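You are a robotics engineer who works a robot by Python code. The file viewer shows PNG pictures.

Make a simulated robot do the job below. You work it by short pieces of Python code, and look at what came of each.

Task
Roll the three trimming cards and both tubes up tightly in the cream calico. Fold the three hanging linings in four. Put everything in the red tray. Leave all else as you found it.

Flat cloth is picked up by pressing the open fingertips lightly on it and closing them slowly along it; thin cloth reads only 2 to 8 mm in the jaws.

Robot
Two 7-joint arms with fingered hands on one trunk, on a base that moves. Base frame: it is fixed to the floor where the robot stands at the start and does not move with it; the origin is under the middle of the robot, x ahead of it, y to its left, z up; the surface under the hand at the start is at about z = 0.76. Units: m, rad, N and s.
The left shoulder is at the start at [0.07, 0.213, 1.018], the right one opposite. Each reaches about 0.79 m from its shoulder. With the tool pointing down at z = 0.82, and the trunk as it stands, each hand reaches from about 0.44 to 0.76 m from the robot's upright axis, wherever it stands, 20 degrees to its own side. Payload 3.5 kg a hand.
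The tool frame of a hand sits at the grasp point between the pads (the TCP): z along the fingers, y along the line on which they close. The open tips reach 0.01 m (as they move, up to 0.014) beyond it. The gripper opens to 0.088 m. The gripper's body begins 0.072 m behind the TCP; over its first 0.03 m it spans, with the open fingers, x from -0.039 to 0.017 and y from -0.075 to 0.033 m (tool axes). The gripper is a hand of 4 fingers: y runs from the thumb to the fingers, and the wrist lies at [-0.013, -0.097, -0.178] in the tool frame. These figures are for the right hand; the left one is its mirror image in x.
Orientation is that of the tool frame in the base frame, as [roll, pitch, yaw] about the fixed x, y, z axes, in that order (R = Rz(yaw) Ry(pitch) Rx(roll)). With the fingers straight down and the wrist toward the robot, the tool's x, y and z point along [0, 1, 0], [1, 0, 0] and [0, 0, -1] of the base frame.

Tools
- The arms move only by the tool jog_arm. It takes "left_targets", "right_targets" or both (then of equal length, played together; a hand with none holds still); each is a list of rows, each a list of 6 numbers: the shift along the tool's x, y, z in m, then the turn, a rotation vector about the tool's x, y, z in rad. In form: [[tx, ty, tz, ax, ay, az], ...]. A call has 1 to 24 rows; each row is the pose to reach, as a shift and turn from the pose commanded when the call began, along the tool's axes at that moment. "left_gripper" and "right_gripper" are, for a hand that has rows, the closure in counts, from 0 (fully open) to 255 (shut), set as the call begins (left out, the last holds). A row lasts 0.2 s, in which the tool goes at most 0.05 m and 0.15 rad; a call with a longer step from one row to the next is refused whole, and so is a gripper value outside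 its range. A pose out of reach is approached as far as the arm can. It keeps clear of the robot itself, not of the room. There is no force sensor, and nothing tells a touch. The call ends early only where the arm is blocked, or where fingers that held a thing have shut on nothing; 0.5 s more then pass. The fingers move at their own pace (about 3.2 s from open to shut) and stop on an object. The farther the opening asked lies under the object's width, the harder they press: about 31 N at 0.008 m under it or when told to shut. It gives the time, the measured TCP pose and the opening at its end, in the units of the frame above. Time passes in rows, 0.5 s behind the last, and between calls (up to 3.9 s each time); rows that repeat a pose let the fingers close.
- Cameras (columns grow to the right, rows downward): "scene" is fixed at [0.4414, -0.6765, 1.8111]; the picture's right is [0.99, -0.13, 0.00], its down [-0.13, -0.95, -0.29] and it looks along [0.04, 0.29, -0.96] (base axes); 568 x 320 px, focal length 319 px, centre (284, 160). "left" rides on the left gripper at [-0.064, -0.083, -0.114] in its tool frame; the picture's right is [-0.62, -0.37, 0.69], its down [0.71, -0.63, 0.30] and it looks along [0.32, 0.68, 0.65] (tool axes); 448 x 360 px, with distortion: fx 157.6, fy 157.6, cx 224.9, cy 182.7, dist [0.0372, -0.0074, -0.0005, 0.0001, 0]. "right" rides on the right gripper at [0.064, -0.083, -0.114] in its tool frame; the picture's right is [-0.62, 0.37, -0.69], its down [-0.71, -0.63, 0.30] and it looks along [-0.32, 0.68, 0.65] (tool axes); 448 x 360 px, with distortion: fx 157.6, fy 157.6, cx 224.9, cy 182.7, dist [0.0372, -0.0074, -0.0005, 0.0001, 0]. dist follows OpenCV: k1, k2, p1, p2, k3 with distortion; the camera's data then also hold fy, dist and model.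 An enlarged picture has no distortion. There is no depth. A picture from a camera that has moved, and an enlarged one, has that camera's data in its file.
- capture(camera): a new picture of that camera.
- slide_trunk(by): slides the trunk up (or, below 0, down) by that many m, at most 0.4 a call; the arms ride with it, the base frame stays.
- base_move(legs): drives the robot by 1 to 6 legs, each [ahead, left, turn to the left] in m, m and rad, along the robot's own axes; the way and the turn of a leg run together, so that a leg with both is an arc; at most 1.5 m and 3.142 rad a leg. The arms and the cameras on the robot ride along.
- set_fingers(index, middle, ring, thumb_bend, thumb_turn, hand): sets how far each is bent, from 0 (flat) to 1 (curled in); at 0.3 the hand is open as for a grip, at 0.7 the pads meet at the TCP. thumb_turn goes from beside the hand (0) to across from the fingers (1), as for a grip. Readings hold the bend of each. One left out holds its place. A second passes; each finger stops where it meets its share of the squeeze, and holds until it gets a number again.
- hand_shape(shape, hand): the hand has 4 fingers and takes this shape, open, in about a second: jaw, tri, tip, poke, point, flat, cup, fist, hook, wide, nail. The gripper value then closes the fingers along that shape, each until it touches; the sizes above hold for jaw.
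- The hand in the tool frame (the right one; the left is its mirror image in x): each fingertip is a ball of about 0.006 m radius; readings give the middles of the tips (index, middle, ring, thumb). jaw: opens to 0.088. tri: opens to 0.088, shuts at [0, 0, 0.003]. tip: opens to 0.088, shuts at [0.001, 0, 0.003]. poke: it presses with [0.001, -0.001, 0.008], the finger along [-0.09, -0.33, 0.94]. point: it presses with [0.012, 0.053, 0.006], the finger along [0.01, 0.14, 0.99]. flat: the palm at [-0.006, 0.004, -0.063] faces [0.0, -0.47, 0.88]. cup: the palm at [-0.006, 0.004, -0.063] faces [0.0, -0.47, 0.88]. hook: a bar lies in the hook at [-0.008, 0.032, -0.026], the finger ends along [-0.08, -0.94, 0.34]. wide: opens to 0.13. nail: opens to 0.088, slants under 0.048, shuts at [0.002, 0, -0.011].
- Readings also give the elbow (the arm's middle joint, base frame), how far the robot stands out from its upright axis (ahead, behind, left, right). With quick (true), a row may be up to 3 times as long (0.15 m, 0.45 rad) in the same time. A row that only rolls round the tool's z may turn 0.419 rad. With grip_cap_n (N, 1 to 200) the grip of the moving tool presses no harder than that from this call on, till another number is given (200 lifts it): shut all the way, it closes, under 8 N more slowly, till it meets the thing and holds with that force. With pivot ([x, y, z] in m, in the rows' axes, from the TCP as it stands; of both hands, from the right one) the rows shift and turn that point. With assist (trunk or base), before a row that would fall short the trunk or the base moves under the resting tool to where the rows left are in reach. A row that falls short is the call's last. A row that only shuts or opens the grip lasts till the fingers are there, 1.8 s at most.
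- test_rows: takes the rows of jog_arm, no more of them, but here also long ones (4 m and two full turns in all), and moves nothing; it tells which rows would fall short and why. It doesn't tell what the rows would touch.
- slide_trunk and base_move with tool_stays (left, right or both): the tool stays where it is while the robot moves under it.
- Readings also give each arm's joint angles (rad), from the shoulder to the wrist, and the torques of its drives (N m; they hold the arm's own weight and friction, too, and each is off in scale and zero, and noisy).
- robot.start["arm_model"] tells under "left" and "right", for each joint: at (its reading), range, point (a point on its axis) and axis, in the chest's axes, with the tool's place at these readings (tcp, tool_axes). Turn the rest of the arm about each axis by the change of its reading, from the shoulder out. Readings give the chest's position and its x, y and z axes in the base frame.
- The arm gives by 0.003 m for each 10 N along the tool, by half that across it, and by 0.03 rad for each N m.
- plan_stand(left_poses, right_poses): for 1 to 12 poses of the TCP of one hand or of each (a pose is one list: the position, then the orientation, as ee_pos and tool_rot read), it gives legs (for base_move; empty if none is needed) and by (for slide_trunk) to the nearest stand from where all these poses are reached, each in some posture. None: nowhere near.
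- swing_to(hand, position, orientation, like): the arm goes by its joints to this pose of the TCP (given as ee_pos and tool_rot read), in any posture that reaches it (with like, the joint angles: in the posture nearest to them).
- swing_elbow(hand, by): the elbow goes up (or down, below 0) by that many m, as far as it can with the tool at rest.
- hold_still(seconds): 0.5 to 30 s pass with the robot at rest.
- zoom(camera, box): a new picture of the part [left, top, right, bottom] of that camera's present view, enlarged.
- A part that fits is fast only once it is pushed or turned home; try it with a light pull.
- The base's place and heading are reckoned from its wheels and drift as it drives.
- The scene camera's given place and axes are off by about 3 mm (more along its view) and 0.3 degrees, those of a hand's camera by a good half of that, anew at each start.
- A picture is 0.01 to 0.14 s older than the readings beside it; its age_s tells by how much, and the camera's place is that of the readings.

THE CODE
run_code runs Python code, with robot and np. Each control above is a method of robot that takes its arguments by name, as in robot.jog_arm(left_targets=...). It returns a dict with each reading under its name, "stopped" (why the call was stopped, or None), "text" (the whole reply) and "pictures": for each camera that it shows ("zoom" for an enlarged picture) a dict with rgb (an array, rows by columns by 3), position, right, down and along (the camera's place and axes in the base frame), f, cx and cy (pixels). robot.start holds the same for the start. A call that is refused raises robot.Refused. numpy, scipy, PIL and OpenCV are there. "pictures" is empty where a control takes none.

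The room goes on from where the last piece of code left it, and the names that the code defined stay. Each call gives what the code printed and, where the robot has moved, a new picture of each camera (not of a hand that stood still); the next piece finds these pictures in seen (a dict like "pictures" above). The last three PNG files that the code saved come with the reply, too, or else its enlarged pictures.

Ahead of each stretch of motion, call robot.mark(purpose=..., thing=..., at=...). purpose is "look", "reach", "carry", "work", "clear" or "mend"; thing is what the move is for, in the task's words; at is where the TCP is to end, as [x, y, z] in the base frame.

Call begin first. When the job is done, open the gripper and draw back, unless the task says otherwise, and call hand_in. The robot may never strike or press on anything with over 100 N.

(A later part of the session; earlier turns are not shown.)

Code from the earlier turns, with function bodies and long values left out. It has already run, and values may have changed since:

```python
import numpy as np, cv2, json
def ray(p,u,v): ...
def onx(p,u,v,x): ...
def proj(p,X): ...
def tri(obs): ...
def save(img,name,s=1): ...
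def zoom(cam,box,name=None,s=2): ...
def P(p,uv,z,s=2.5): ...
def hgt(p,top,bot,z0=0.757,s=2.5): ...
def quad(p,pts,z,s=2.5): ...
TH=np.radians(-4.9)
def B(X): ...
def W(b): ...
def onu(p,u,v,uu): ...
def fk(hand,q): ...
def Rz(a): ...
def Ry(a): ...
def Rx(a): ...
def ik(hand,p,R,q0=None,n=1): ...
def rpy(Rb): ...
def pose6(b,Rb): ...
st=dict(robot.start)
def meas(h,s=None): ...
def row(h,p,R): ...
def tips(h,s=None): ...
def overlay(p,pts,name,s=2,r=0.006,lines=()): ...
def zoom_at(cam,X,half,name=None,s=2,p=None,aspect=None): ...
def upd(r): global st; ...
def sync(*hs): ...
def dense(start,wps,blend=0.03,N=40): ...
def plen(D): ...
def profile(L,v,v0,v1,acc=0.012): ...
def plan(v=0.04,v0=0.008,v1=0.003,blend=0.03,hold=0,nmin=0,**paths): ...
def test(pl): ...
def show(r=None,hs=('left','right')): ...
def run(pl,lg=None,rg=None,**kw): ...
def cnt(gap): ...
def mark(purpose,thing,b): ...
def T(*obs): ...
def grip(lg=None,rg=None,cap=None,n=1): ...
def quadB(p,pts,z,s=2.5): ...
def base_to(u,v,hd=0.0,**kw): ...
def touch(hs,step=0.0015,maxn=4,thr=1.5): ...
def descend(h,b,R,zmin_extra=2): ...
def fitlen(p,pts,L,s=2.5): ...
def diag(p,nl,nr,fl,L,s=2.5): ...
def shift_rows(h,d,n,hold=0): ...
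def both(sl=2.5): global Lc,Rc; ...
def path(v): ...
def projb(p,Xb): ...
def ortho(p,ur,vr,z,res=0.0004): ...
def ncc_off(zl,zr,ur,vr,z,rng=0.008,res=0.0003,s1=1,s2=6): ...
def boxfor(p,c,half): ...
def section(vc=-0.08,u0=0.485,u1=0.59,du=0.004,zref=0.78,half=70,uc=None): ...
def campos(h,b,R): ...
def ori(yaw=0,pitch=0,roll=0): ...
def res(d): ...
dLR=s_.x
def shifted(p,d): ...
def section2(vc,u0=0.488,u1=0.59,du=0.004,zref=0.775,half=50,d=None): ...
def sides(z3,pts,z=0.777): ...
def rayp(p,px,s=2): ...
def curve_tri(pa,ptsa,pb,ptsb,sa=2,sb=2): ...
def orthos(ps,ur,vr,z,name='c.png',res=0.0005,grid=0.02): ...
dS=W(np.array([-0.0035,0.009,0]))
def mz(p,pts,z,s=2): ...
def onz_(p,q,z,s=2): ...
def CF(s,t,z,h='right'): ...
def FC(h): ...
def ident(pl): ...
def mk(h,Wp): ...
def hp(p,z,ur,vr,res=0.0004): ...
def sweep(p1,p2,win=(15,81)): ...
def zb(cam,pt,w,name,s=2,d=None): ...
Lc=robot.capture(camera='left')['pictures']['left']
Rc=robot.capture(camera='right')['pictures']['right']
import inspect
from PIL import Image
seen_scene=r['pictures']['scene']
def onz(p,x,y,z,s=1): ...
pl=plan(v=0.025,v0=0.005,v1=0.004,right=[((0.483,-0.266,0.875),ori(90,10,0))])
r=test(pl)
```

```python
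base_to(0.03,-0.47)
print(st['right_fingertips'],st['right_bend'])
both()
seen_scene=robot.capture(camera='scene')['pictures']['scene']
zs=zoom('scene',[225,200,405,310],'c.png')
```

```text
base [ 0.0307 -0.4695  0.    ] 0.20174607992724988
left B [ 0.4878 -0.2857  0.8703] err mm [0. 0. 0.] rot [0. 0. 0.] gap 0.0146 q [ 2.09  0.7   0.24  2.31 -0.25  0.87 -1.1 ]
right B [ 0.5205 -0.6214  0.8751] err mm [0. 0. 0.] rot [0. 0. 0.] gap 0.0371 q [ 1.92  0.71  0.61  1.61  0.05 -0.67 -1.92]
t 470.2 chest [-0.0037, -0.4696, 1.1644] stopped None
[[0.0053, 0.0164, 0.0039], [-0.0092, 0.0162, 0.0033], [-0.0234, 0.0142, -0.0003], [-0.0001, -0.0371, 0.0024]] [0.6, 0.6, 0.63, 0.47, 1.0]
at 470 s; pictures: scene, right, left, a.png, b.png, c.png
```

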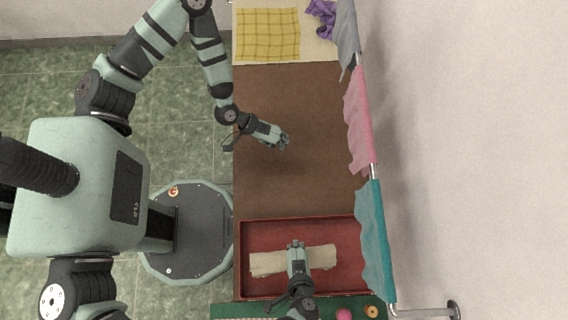

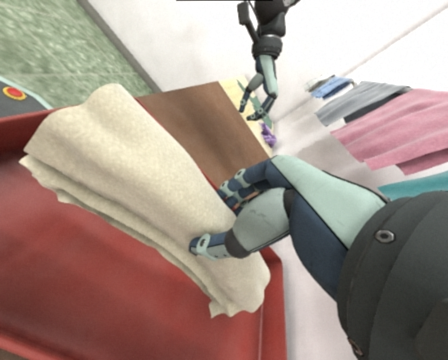

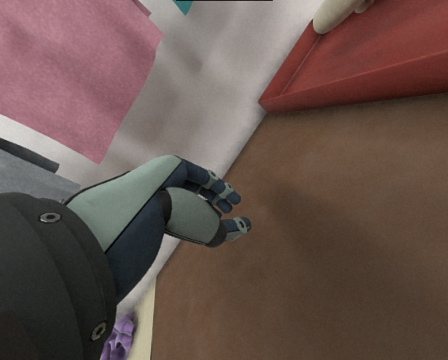

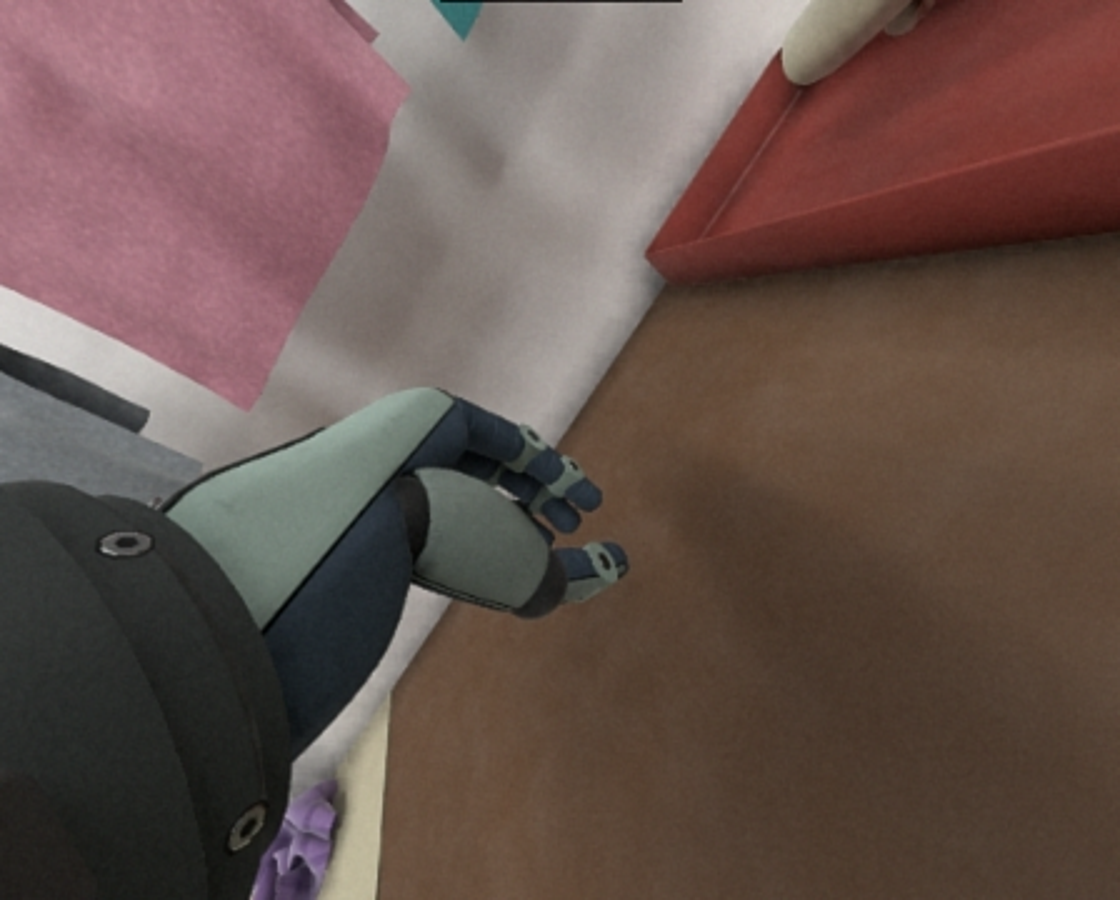

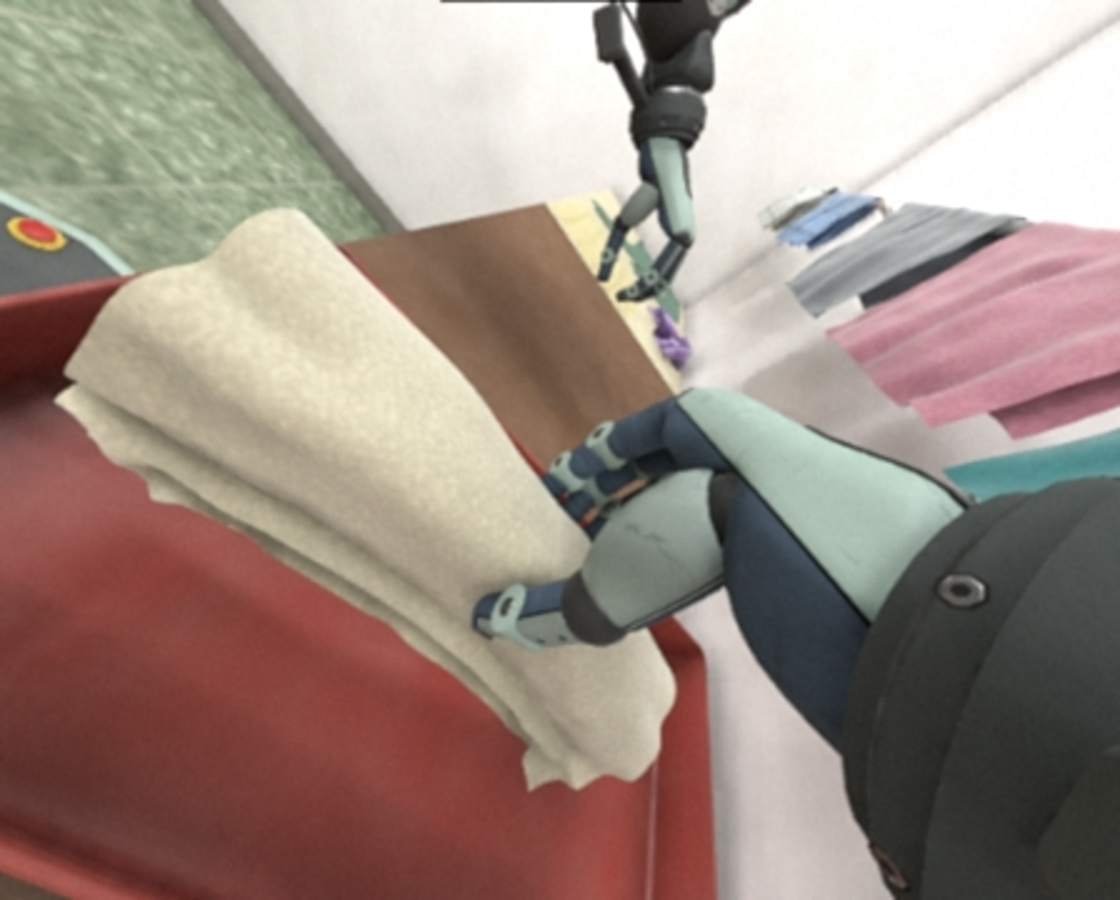

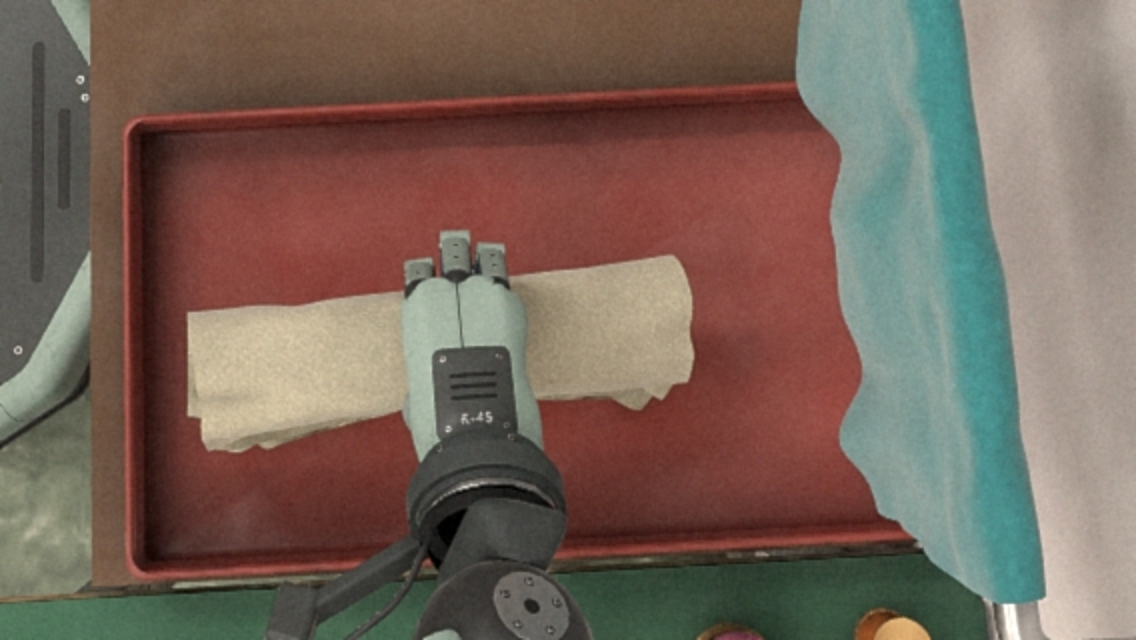

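```python
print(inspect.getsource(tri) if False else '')
orthos([shifted(zs,dS),shifted(Lc,dLR),Rc],(0.33,0.80),(-0.78,-0.46),0.80,res=0.0008)
zr=zoom('right',[0,70,290,345],'a.png',2.5)
for nm,p in (('scene',shifted(zs,dS)),):
    for q in [(140,120),(795,88),(140,575),(900,535)]: print(nm,onz(p,*q,0.80,2))
    print('fingers knuckle',[projb(p,B(t))*2 if isinstance(projb(p,B(t)),np.ndarray) else np.array(projb(p,B(t)))*2 for t in tips('right')])
```

```text
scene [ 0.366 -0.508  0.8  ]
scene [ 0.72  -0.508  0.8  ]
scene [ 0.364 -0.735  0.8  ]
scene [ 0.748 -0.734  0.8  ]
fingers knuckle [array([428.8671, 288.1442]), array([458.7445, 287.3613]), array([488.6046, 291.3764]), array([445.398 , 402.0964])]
at 470 s; pictures: c.png, a.png
```

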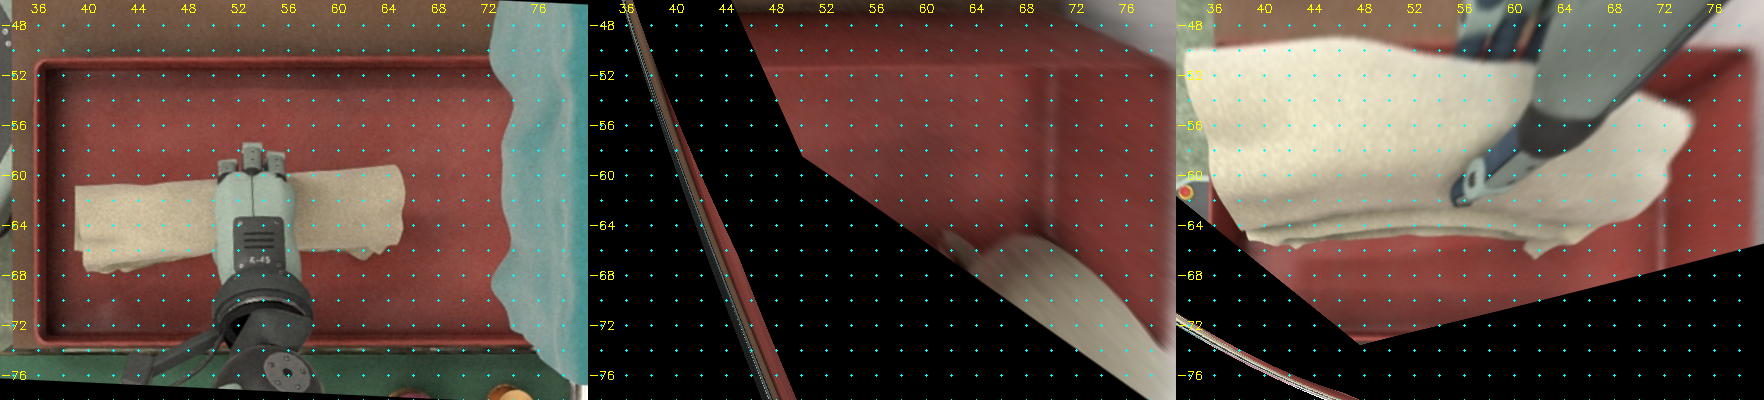

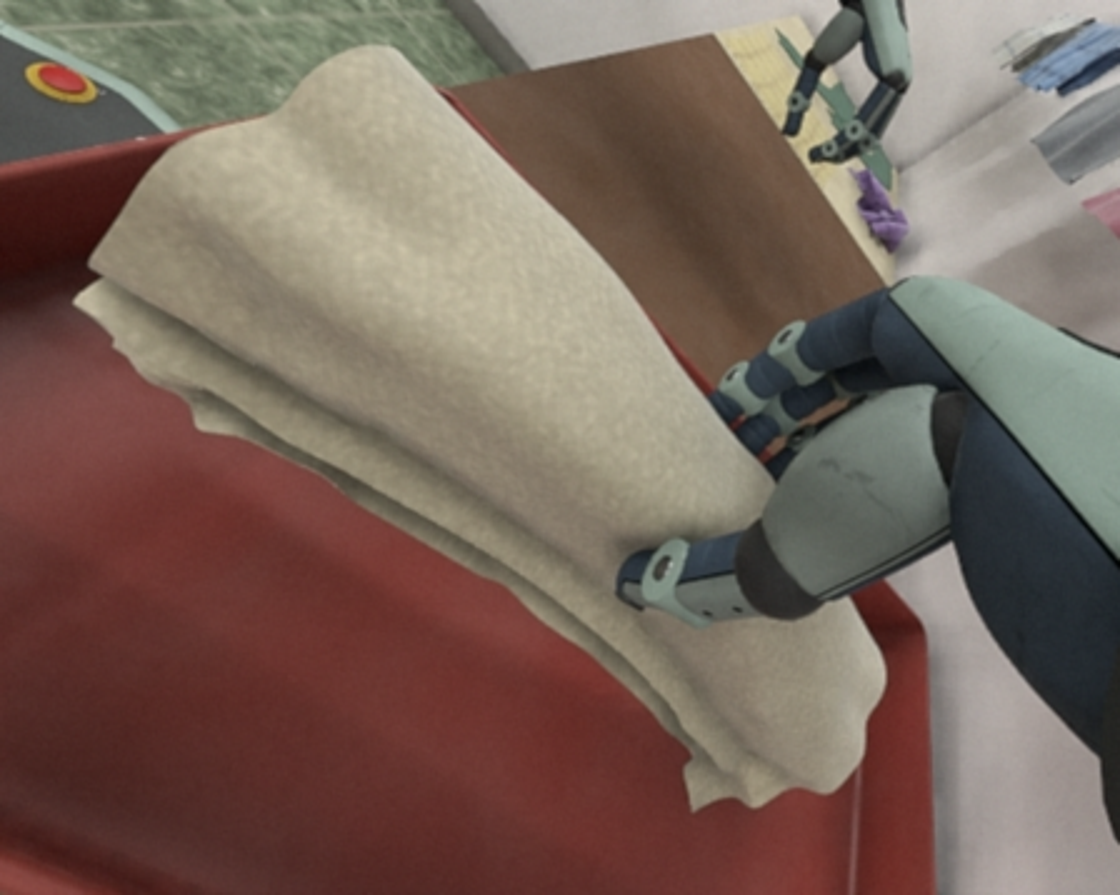

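```python
z2=zb('scene',(0.43,-0.65,0.85),50,'b.png',2)
z3=zb('scene',(0.61,-0.65,0.85),50,'c.png',2)
S=shifted(zs,dS)
print(T((zr,75,300,2.5),(S,205,447,2)))
print(T((zr,90,263,2.5),(S,188,415,2)))
print(T((zr,695,808,2.5),(S,640,408,2)))
print(T((zr,200,428,2.5),(S,262,449,2)))
print(B(tips('right')))
```

```text
(array([ 0.4043, -0.6722,  0.8442]), array([0.0022, 0.0022]))
(array([ 0.3936, -0.6582,  0.8282]), array([0.0011, 0.0011]))
(array([ 0.6224, -0.6668,  0.7965]), array([0.0007, 0.0007]))
(array([ 0.4319, -0.6754,  0.8414]), array([0.0019, 0.0019]))
[[ 0.5152 -0.6046  0.8741]
 [ 0.5297 -0.6049  0.8747]
 [ 0.5439 -0.6075  0.8779]
 [ 0.5205 -0.6575  0.8663]]
at 470 s; pictures: b.png, c.png
```

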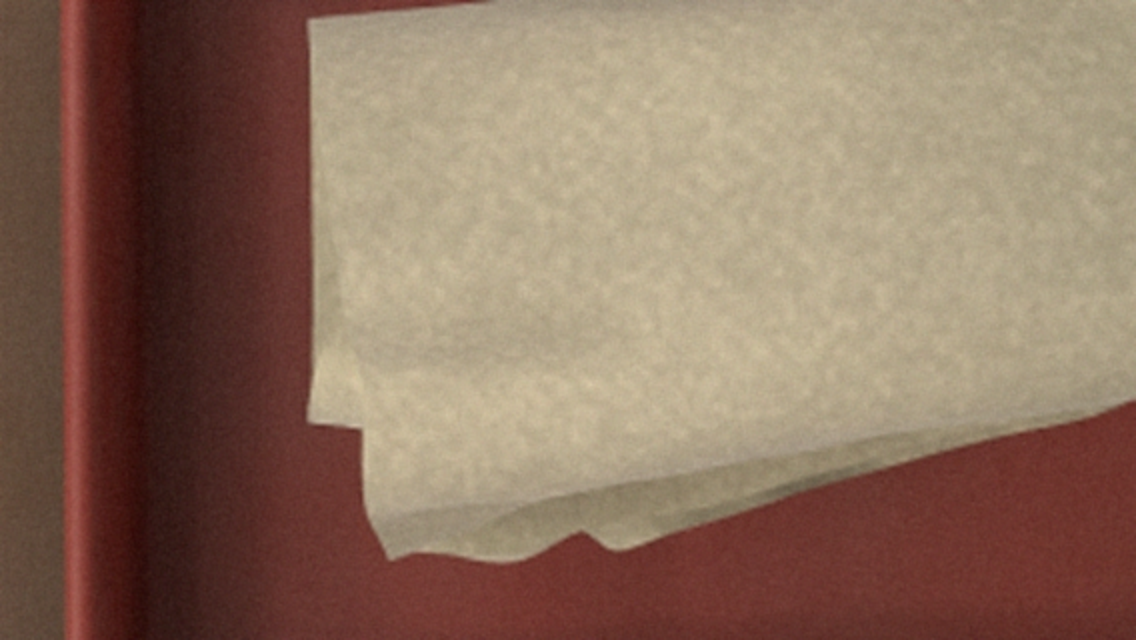

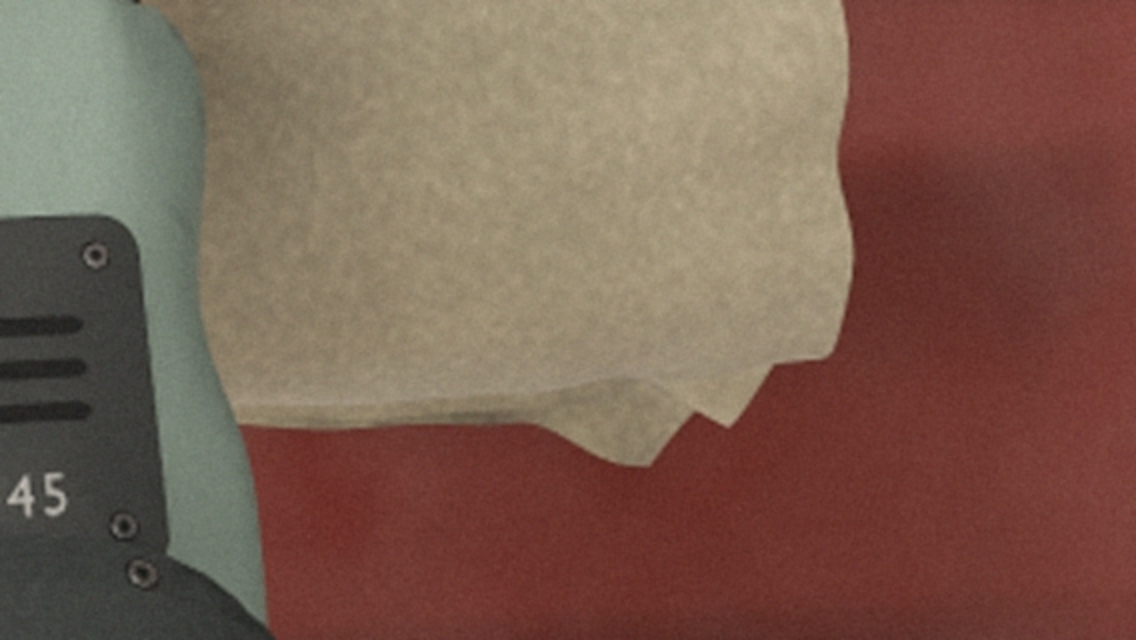

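```python
mark('carry','calico roll to the red tray',(0.52,-0.668,0.785))
pl=plan(v=0.010,v0=0.005,v1=0.003,blend=0.012,right=[((0.52,-0.570,0.848),ori(87,18,0)),((0.52,-0.610,0.815),ori(87,18,0)),((0.52,-0.650,0.797),ori(87,14,0))])
r=test(pl)
if 'every row' in r['text']:
    run(pl)
    print(st['right_fingertips'],st['right_bend'],st['right_joint torques'])
    both()
    zs=zoom('scene',[225,200,405,310],'c.png')
    zr=zoom('right',[0,70,290,345],'b.png',2.5)
    zl=zb('left',(0.58,-0.65,0.79),110,'a.png')
```

```text
16 rows: every row is in reach
right B [ 0.5202 -0.6495  0.7968] err mm [ 0.2  0.5 -0.2] rot [ 0.  -0.  -0.1] gap 0.0265 q [ 1.66  0.74  0.6   1.42 -0.15 -0.7  -1.96]
t 474.1 chest [-0.0035, -0.4696, 1.1645] stopped None
[[0.0049, 0.0087, 0.0021], [-0.0088, 0.0144, 0.0015], [-0.0234, 0.0142, -0.0003], [0.0009, -0.0248, 0.0016]] [0.7, 0.63, 0.63, 0.55, 1.0] [14.8, -0.6, 4.05, -1.38, -0.82, -0.32, 0.07]
at 475 s; pictures: scene, right, c.png, b.png, a.png
```

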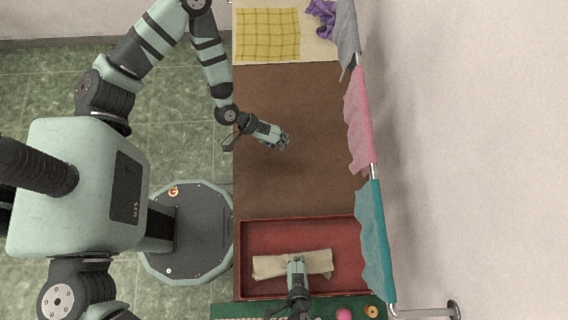

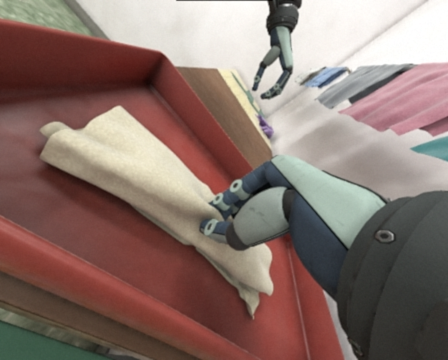

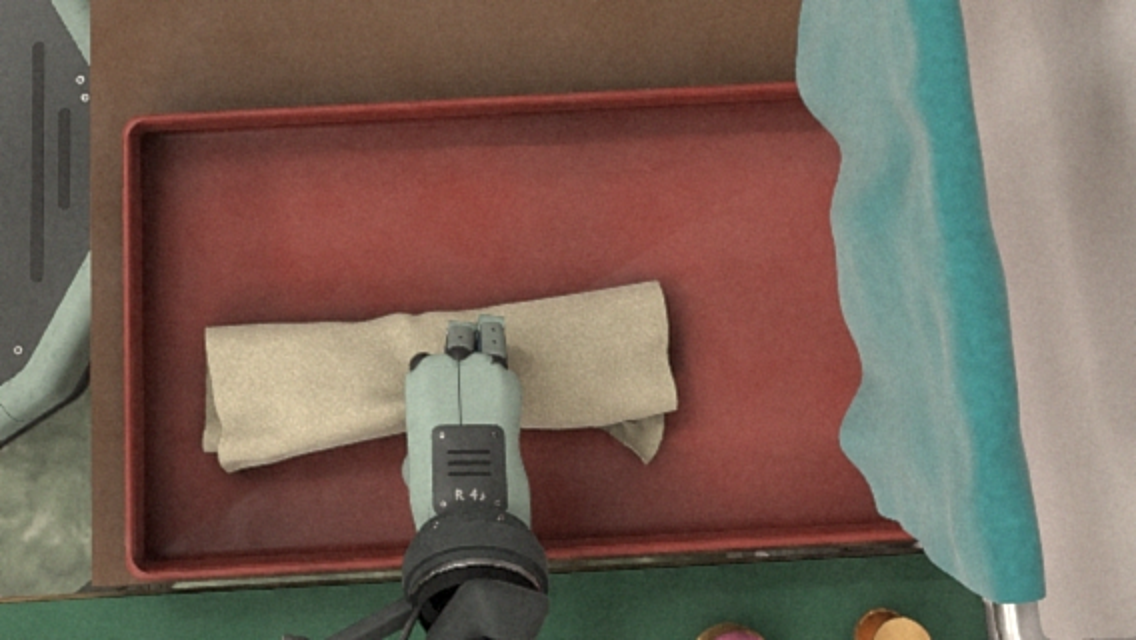

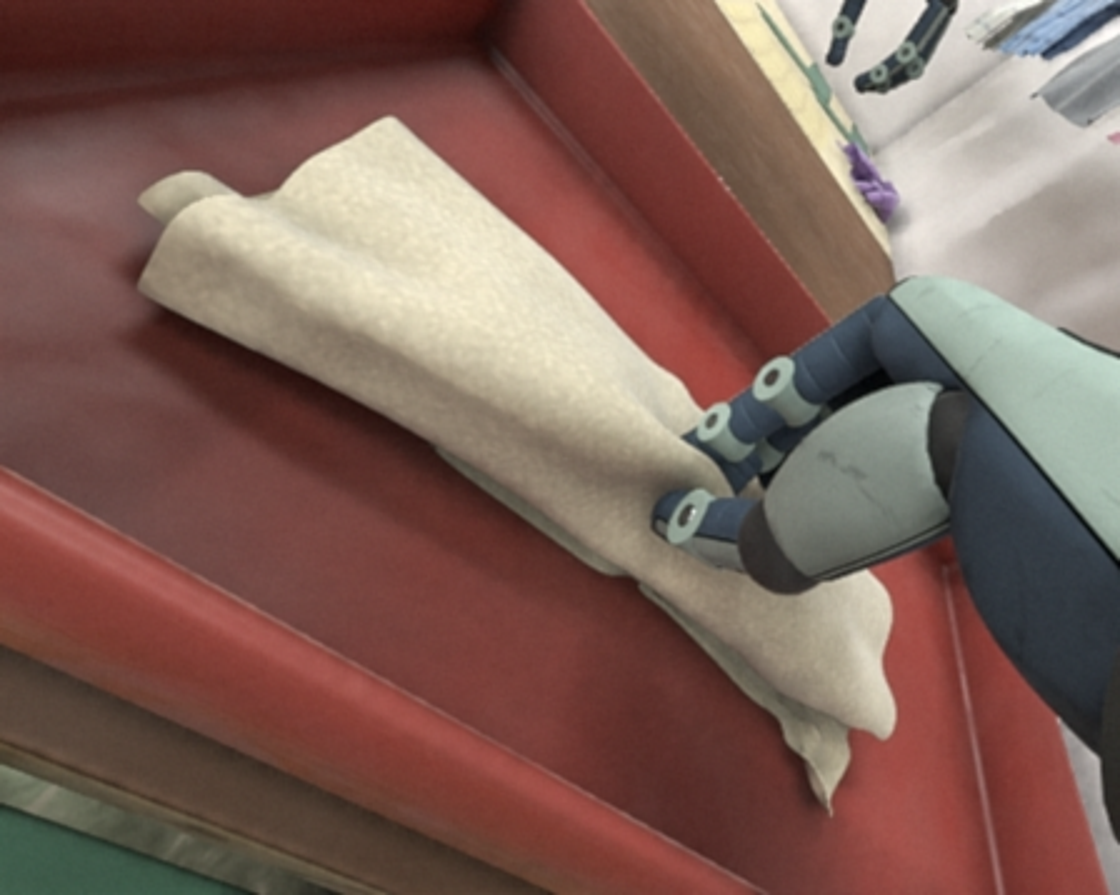

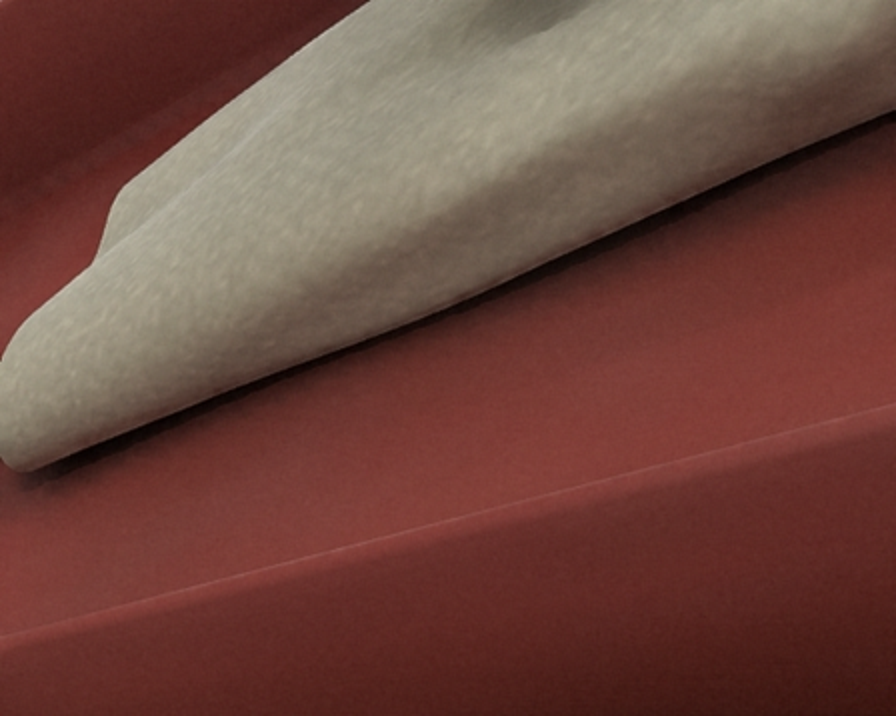

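```python
z2=zb('scene',(0.52,-0.645,0.785),95,'c.png',2)
zl=zb('left',(0.53,-0.64,0.79),170,'a.png',2.5)
zr2=zoom('right',[165,170,255,250],'b.png',2.5)
print(B(tips('right')))
print(np.round(B(Lc['position']),3),np.round(B(Rc['position']),3))
```

```text
[[ 0.5158 -0.6403  0.7969]
 [ 0.5297 -0.6357  0.7988]
 [ 0.5443 -0.6371  0.8005]
 [ 0.518  -0.6731  0.7892]]
[ 0.365 -0.319  0.959] [ 0.45  -0.754  0.888]
at 475 s; pictures: c.png, a.png, b.png
```

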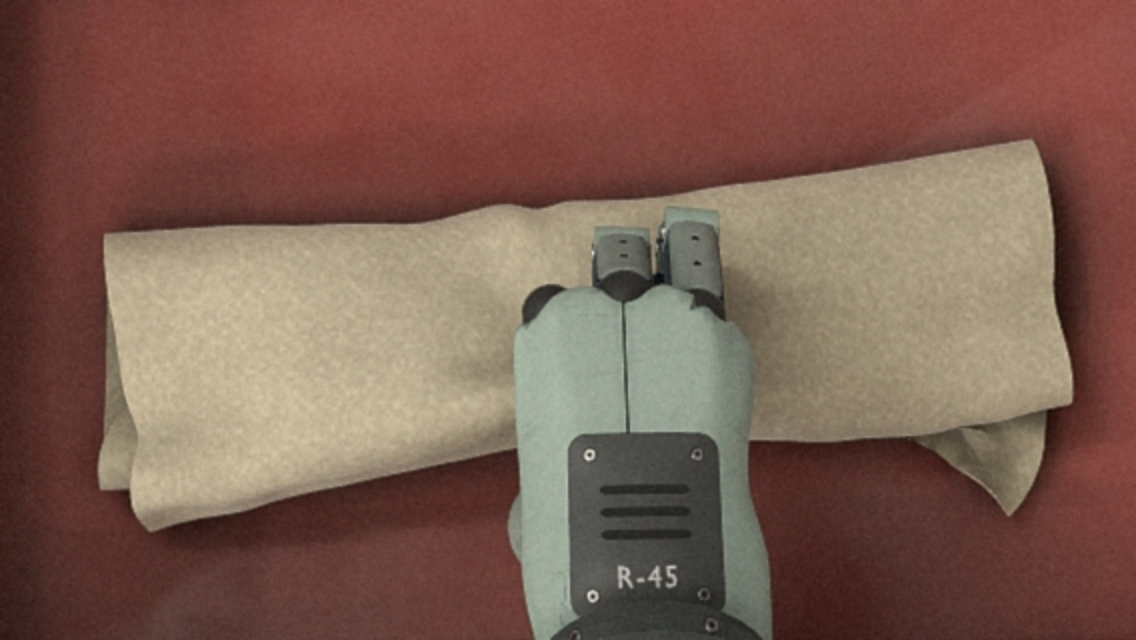

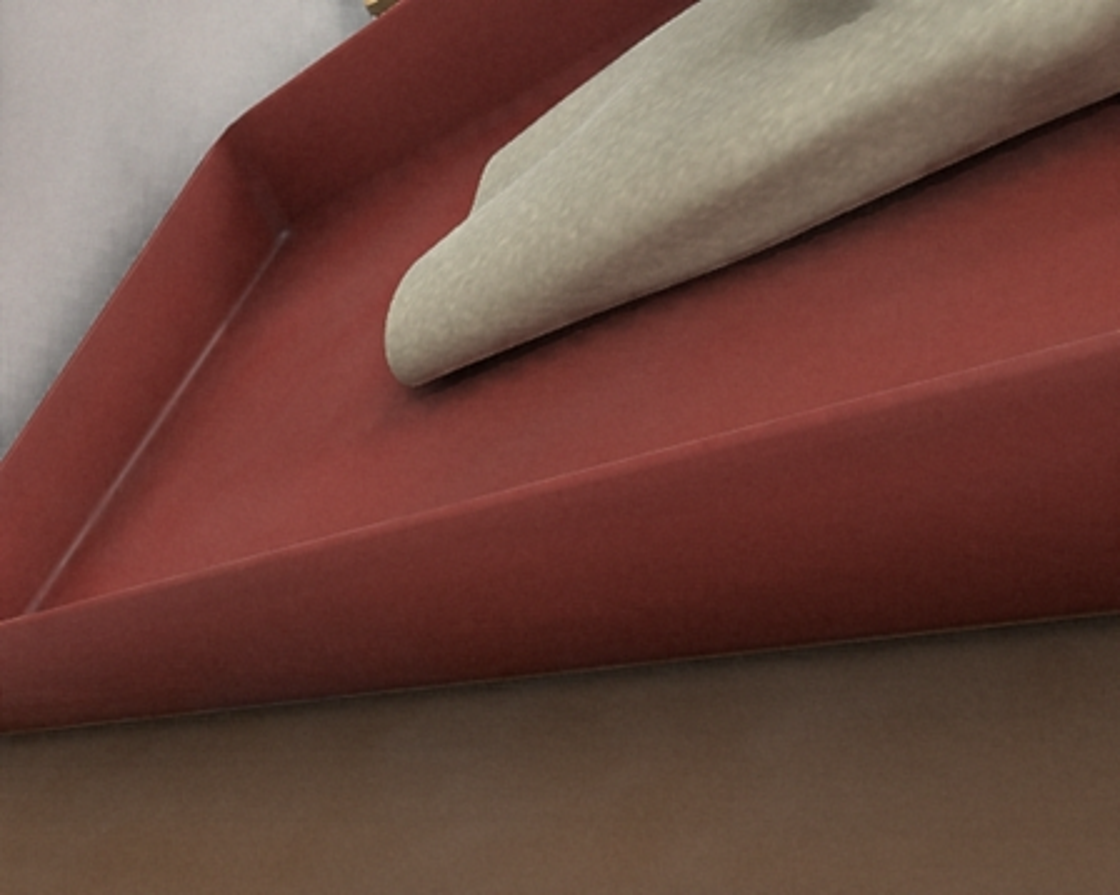

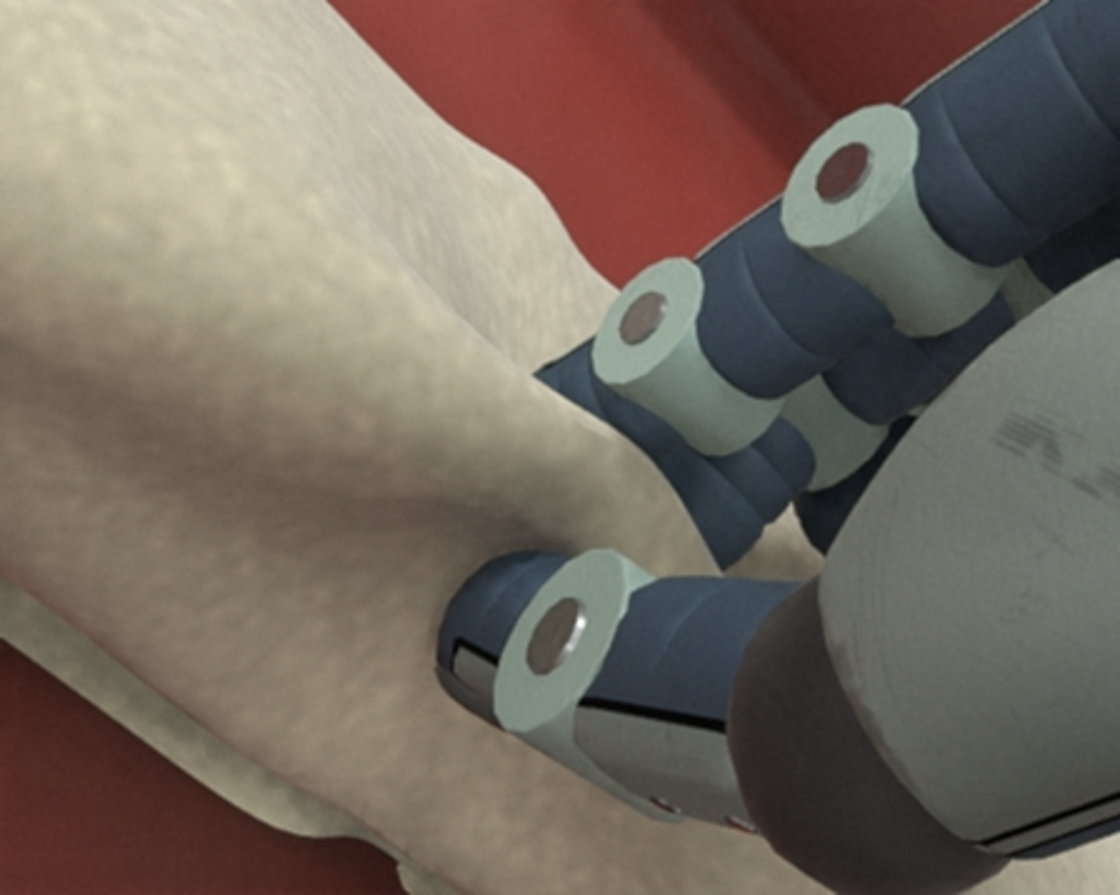

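```python
mark('clear','calico roll in the red tray',(0.525,-0.635,0.835))
run({'right':shift_rows('right',(0,0.002,-0.002),2,hold=1)},rg=cnt(0.038))
print(st['right_fingertips'])
pl=plan(v=0.012,v0=0.004,v1=0.004,blend=0.01,right=[((0.52,-0.647,0.822),ori(87,10,0)),((0.522,-0.640,0.835),ori(87,-5,0))])
run(pl)
both()
z2=zb('scene',(0.52,-0.645,0.785),95,'c.png',2)
zl=zb('left',(0.53,-0.64,0.79),170,'a.png',2.5)
zr=zoom('right',[0,70,290,345],'b.png',2.5)
```

```text
right B [ 0.52   -0.6477  0.7948] err mm [ 0.   0.3 -0.2] rot [ 0.  -0.  -0.1] gap 0.0381 q [ 1.65  0.73  0.61  1.42 -0.15 -0.7  -1.96]
t 476.5 chest [-0.0036, -0.4696, 1.1644] stopped None
[[0.0054, 0.0267, 0.0031], [-0.0091, 0.0249, 0.0047], [-0.0227, 0.0248, 0.0003], [0.0009, -0.0248, 0.0016]]
right B [ 0.5222 -0.6397  0.835 ] err mm [0.2 0.3 0. ] rot [ 0.1 -0.   0. ] gap 0.0377 q [ 1.93  0.58  0.54  1.61  0.18 -0.5  -1.89]
t 479.0 chest [-0.0033, -0.4692, 1.1646] stopped None
at 479 s; pictures: scene, right, c.png, a.png, b.png
```

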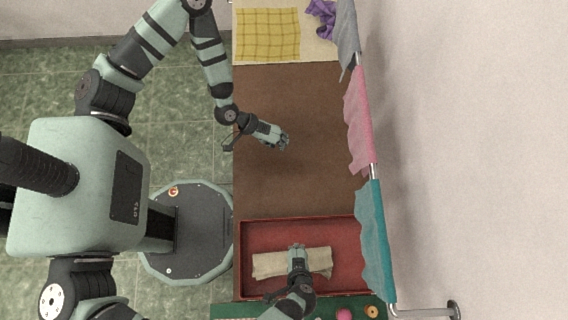

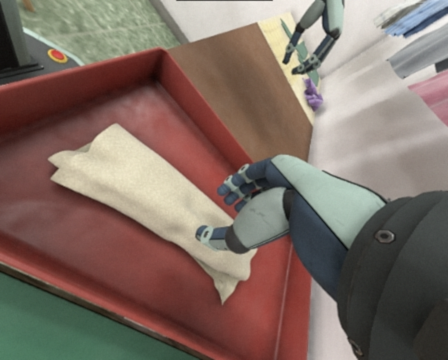

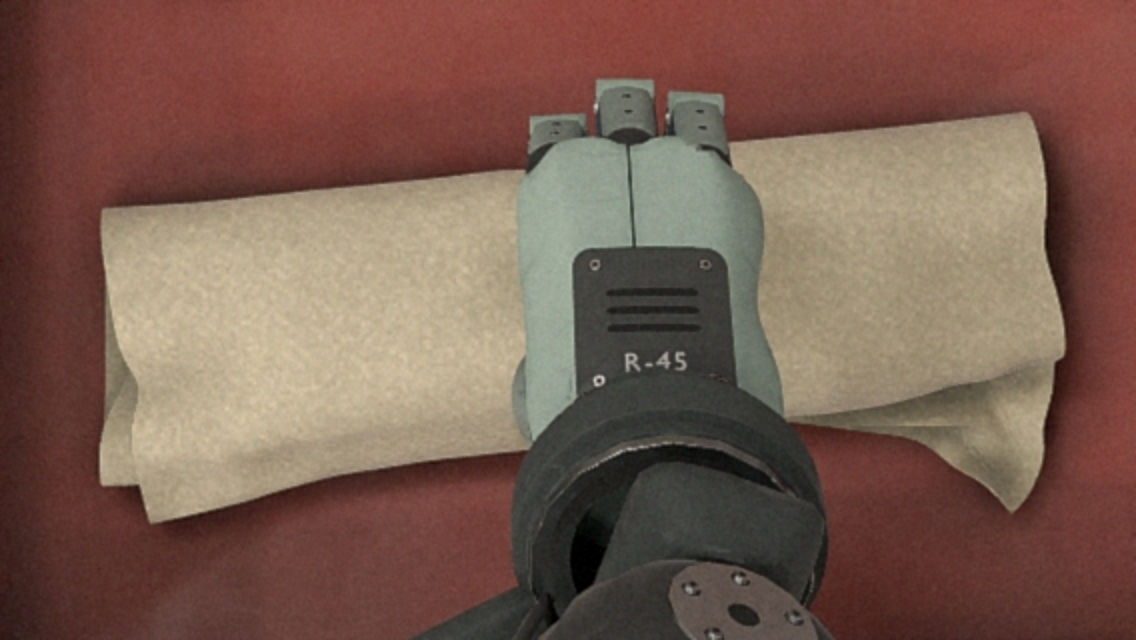

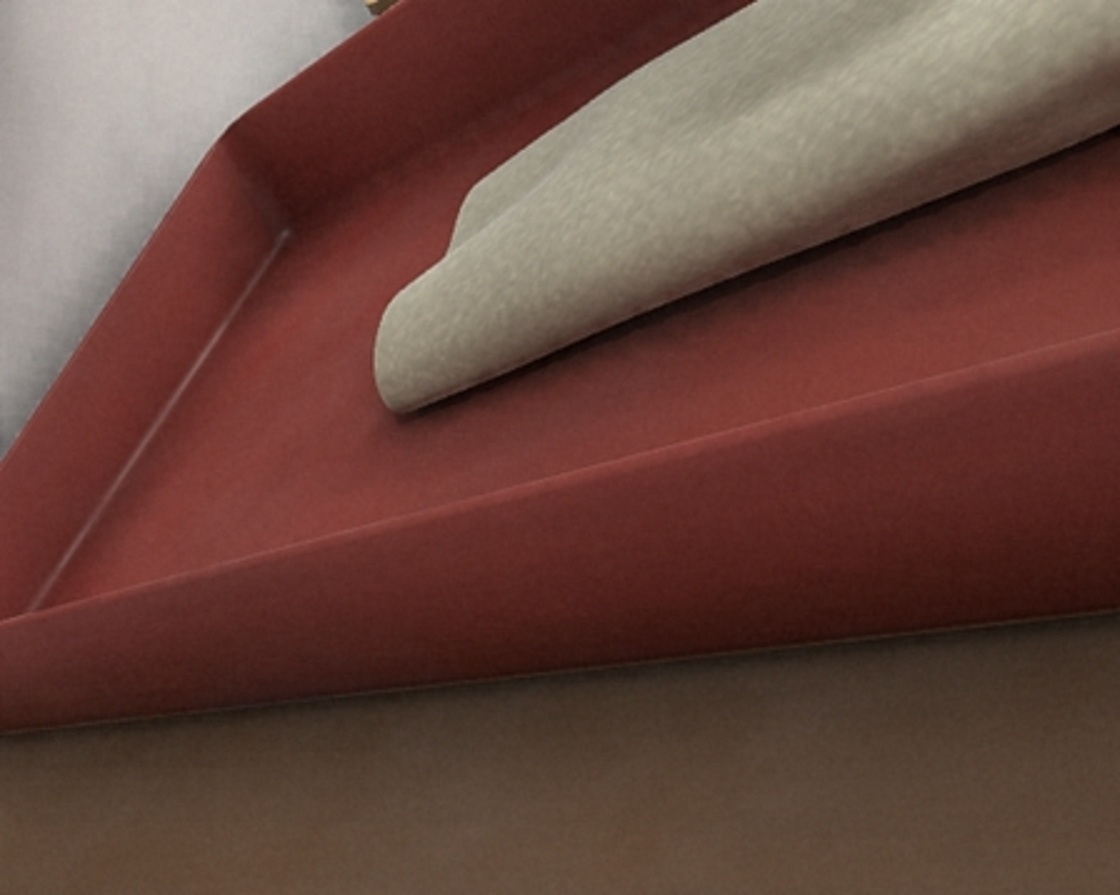

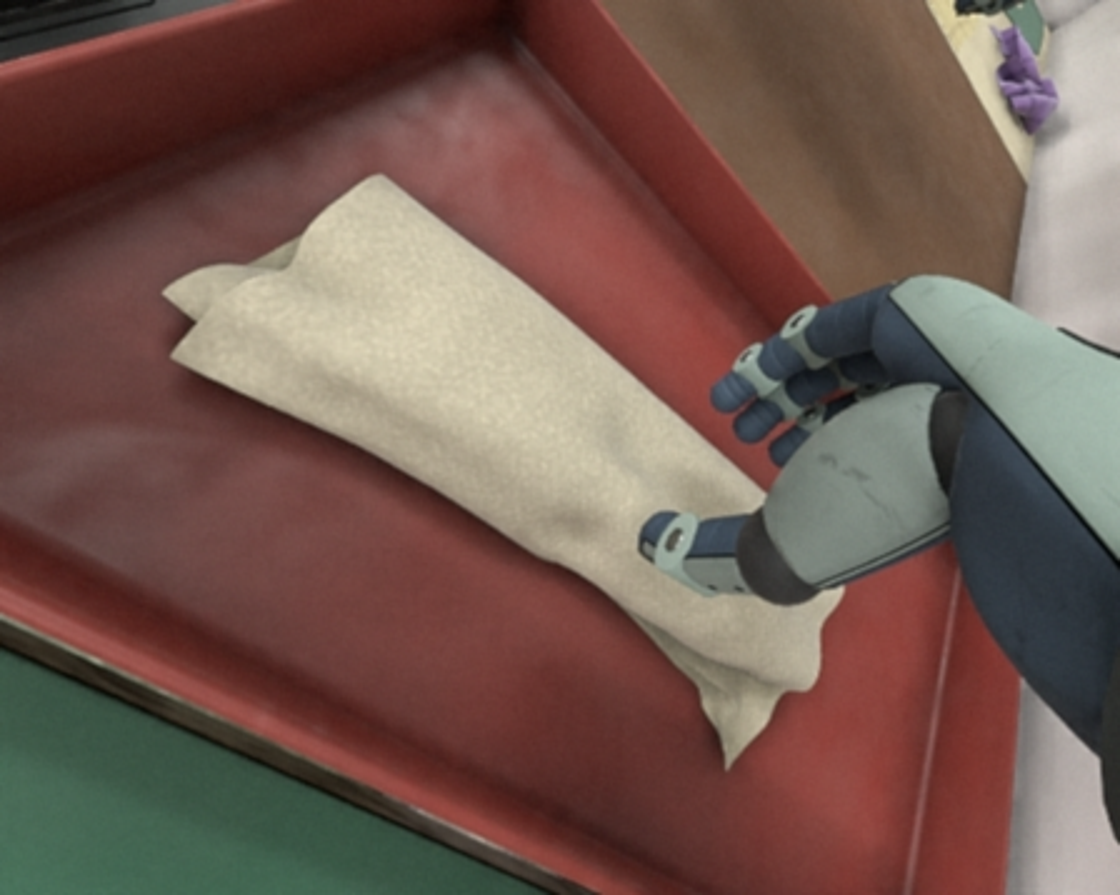

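```python
import os
print([f for f in os.listdir('.')][:80])
pics=[k for k,v in globals().items() if isinstance(v,dict) and 'rgb' in v]
print(pics)
p0=robot.start['pictures']['scene']
orthos([shifted(p0,dS)],(0.33,0.80),(-0.52,0.08),0.765,res=0.0006,name='a.png')
orthos([shifted(z2,dS),shifted(zl,dLR),zr],(0.38,0.68),(-0.74,-0.56),0.785,res=0.0005)
```

```text
['now.json', '.link', '.new', 'a.png', '.mark', 'c2.png', 'c.png', 's.png', '.shown', 'printed.txt', 'c1.png', 'pics', 'b.png']
['z1', 'z2', 'za', 'zc', 'L0', 'C0', 'zl1', 'zl2', 'zr1', 'zr2', 'zr3', 'zl3', 'zd', 'ze', 'zf', 'p', 'ztr', 'zs', 'zz', 'zl4', 'zl', 'R2', 'L2', 'zy', 'zyl', 'LS', 'zr', 'Lc', 'Rc', 'za_', 'zb_', 'z3', 'z4', 'S', 'Lc0', 'Rc0', 'zl0', 'zr0', 'z5', 'zs_', 'zs2', 'zlA', 'zrA', 'zsA', 'p1', 'p2', 'seen_scene', 'zA', 'zB', 'zC', 'sA', 'sC', 'zA2', 'zB2', 'zC2', 'sL', 'zT']
at 479 s; pictures: a.png, c.png
```

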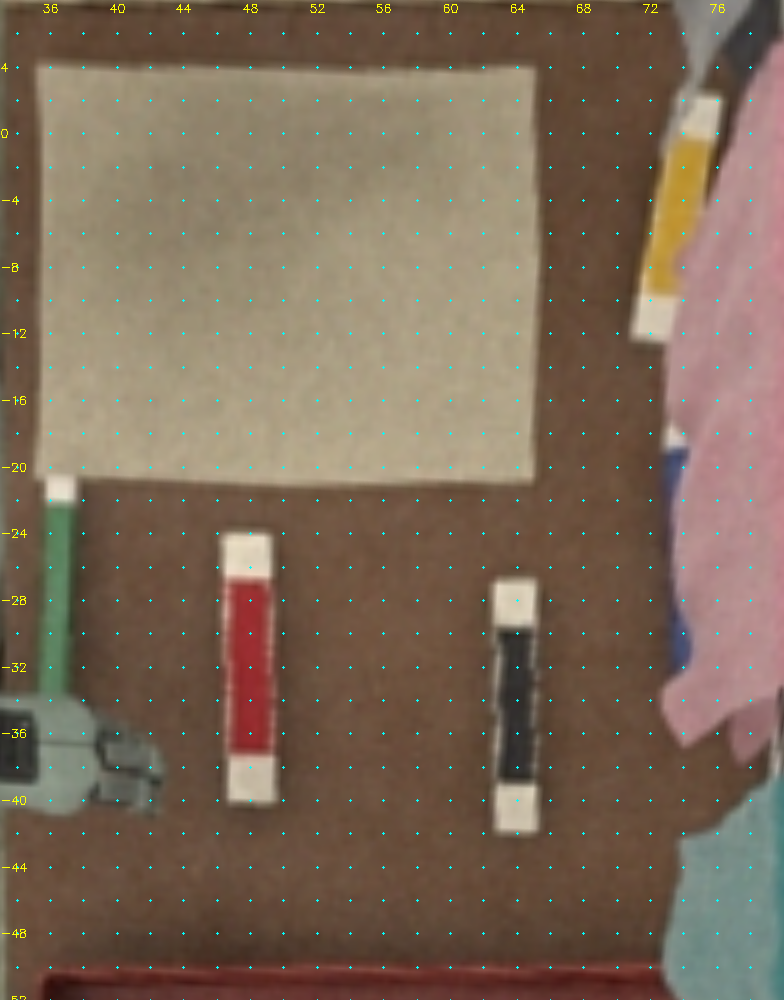

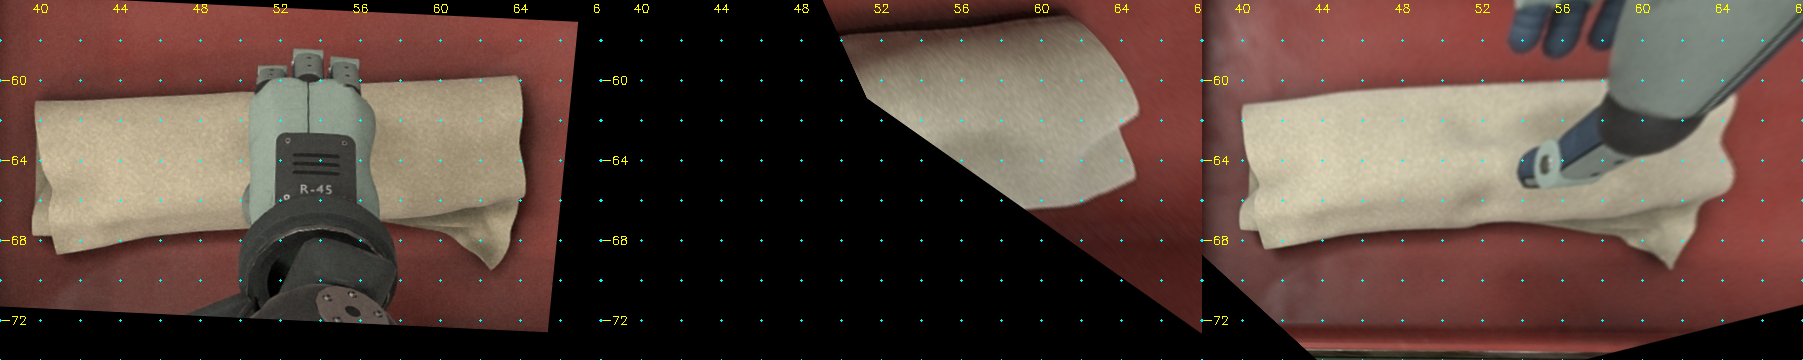

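```python
S=shifted(z2,dS)
print('spike',T((zr,728,770,2.5),(S,1012,512,2)))
print('near fold',T((zr,170,356,2.5),(S,150,521,2)))
print('near low',T((zr,163,293,2.5),(S,100,484,2)))
print('near left',T((zr,383,175,2.5),(S,103,210,2)))
print('far right',T((zr,812,688,2.5),(S,1064,357,2)))
def tp(**poses):
    pl={h:[(W(p),Rz(np.degrees(TH))@R if False else R) for p,R in ps] for h,ps in poses.items()}
    return pl
for pt in (-30,-45,-60,-75):
    test(plan(v=0.03,right=[((0.52,-0.639,0.779),ori(87,3,0)),((0.52,-0.62,0.80),ori(87,pt,0))]))
for pt in (-35,0,35):
    test(plan(v=0.04,left=[((0.46,-0.52,0.88),ori(-80,10,0)),((0.47,-0.64,0.79),ori(-90,pt,0))],right=[((0.56,-0.66,0.85),ori(87,10,0)),((0.56,-0.64,0.79),ori(87,-pt*0.7,0))]))
```

```text
spike (array([ 0.6268, -0.6944,  0.7735]), array([0.0011, 0.0011]))
near fold (array([ 0.4099, -0.6855,  0.7853]), array([0.0019, 0.0019]))
near low (array([ 0.3977, -0.6758,  0.7846]), array([0.0023, 0.0023]))
near left (array([ 0.3988, -0.6104,  0.7809]), array([0.0014, 0.0014]))
far right (array([ 0.6408, -0.6567,  0.7895]), array([0.0017, 0.0017]))
10 rows: every row is in reach
12 rows: every row is in reach
15 rows: every row is in reach
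18 rows: every row is in reach
19 rows: left hand would fall short: row 16, 17, 18, 19 (row 16: joint 2 at its end (1 is at the shoulder); short by 0.012 m and 0.07 rad; no clear posture reaches the last pose from here; it does with the base 0.0 m ahead and -0.1 to the left; it does with the tool turned by [-0.401, -0.262, -0.209] rad about the base axes; with assist the robot looks for a place from which the rows are in reach)
16 rows: every row is in reach
16 rows: every row is in reach
at 479 s; pictures: scene
```

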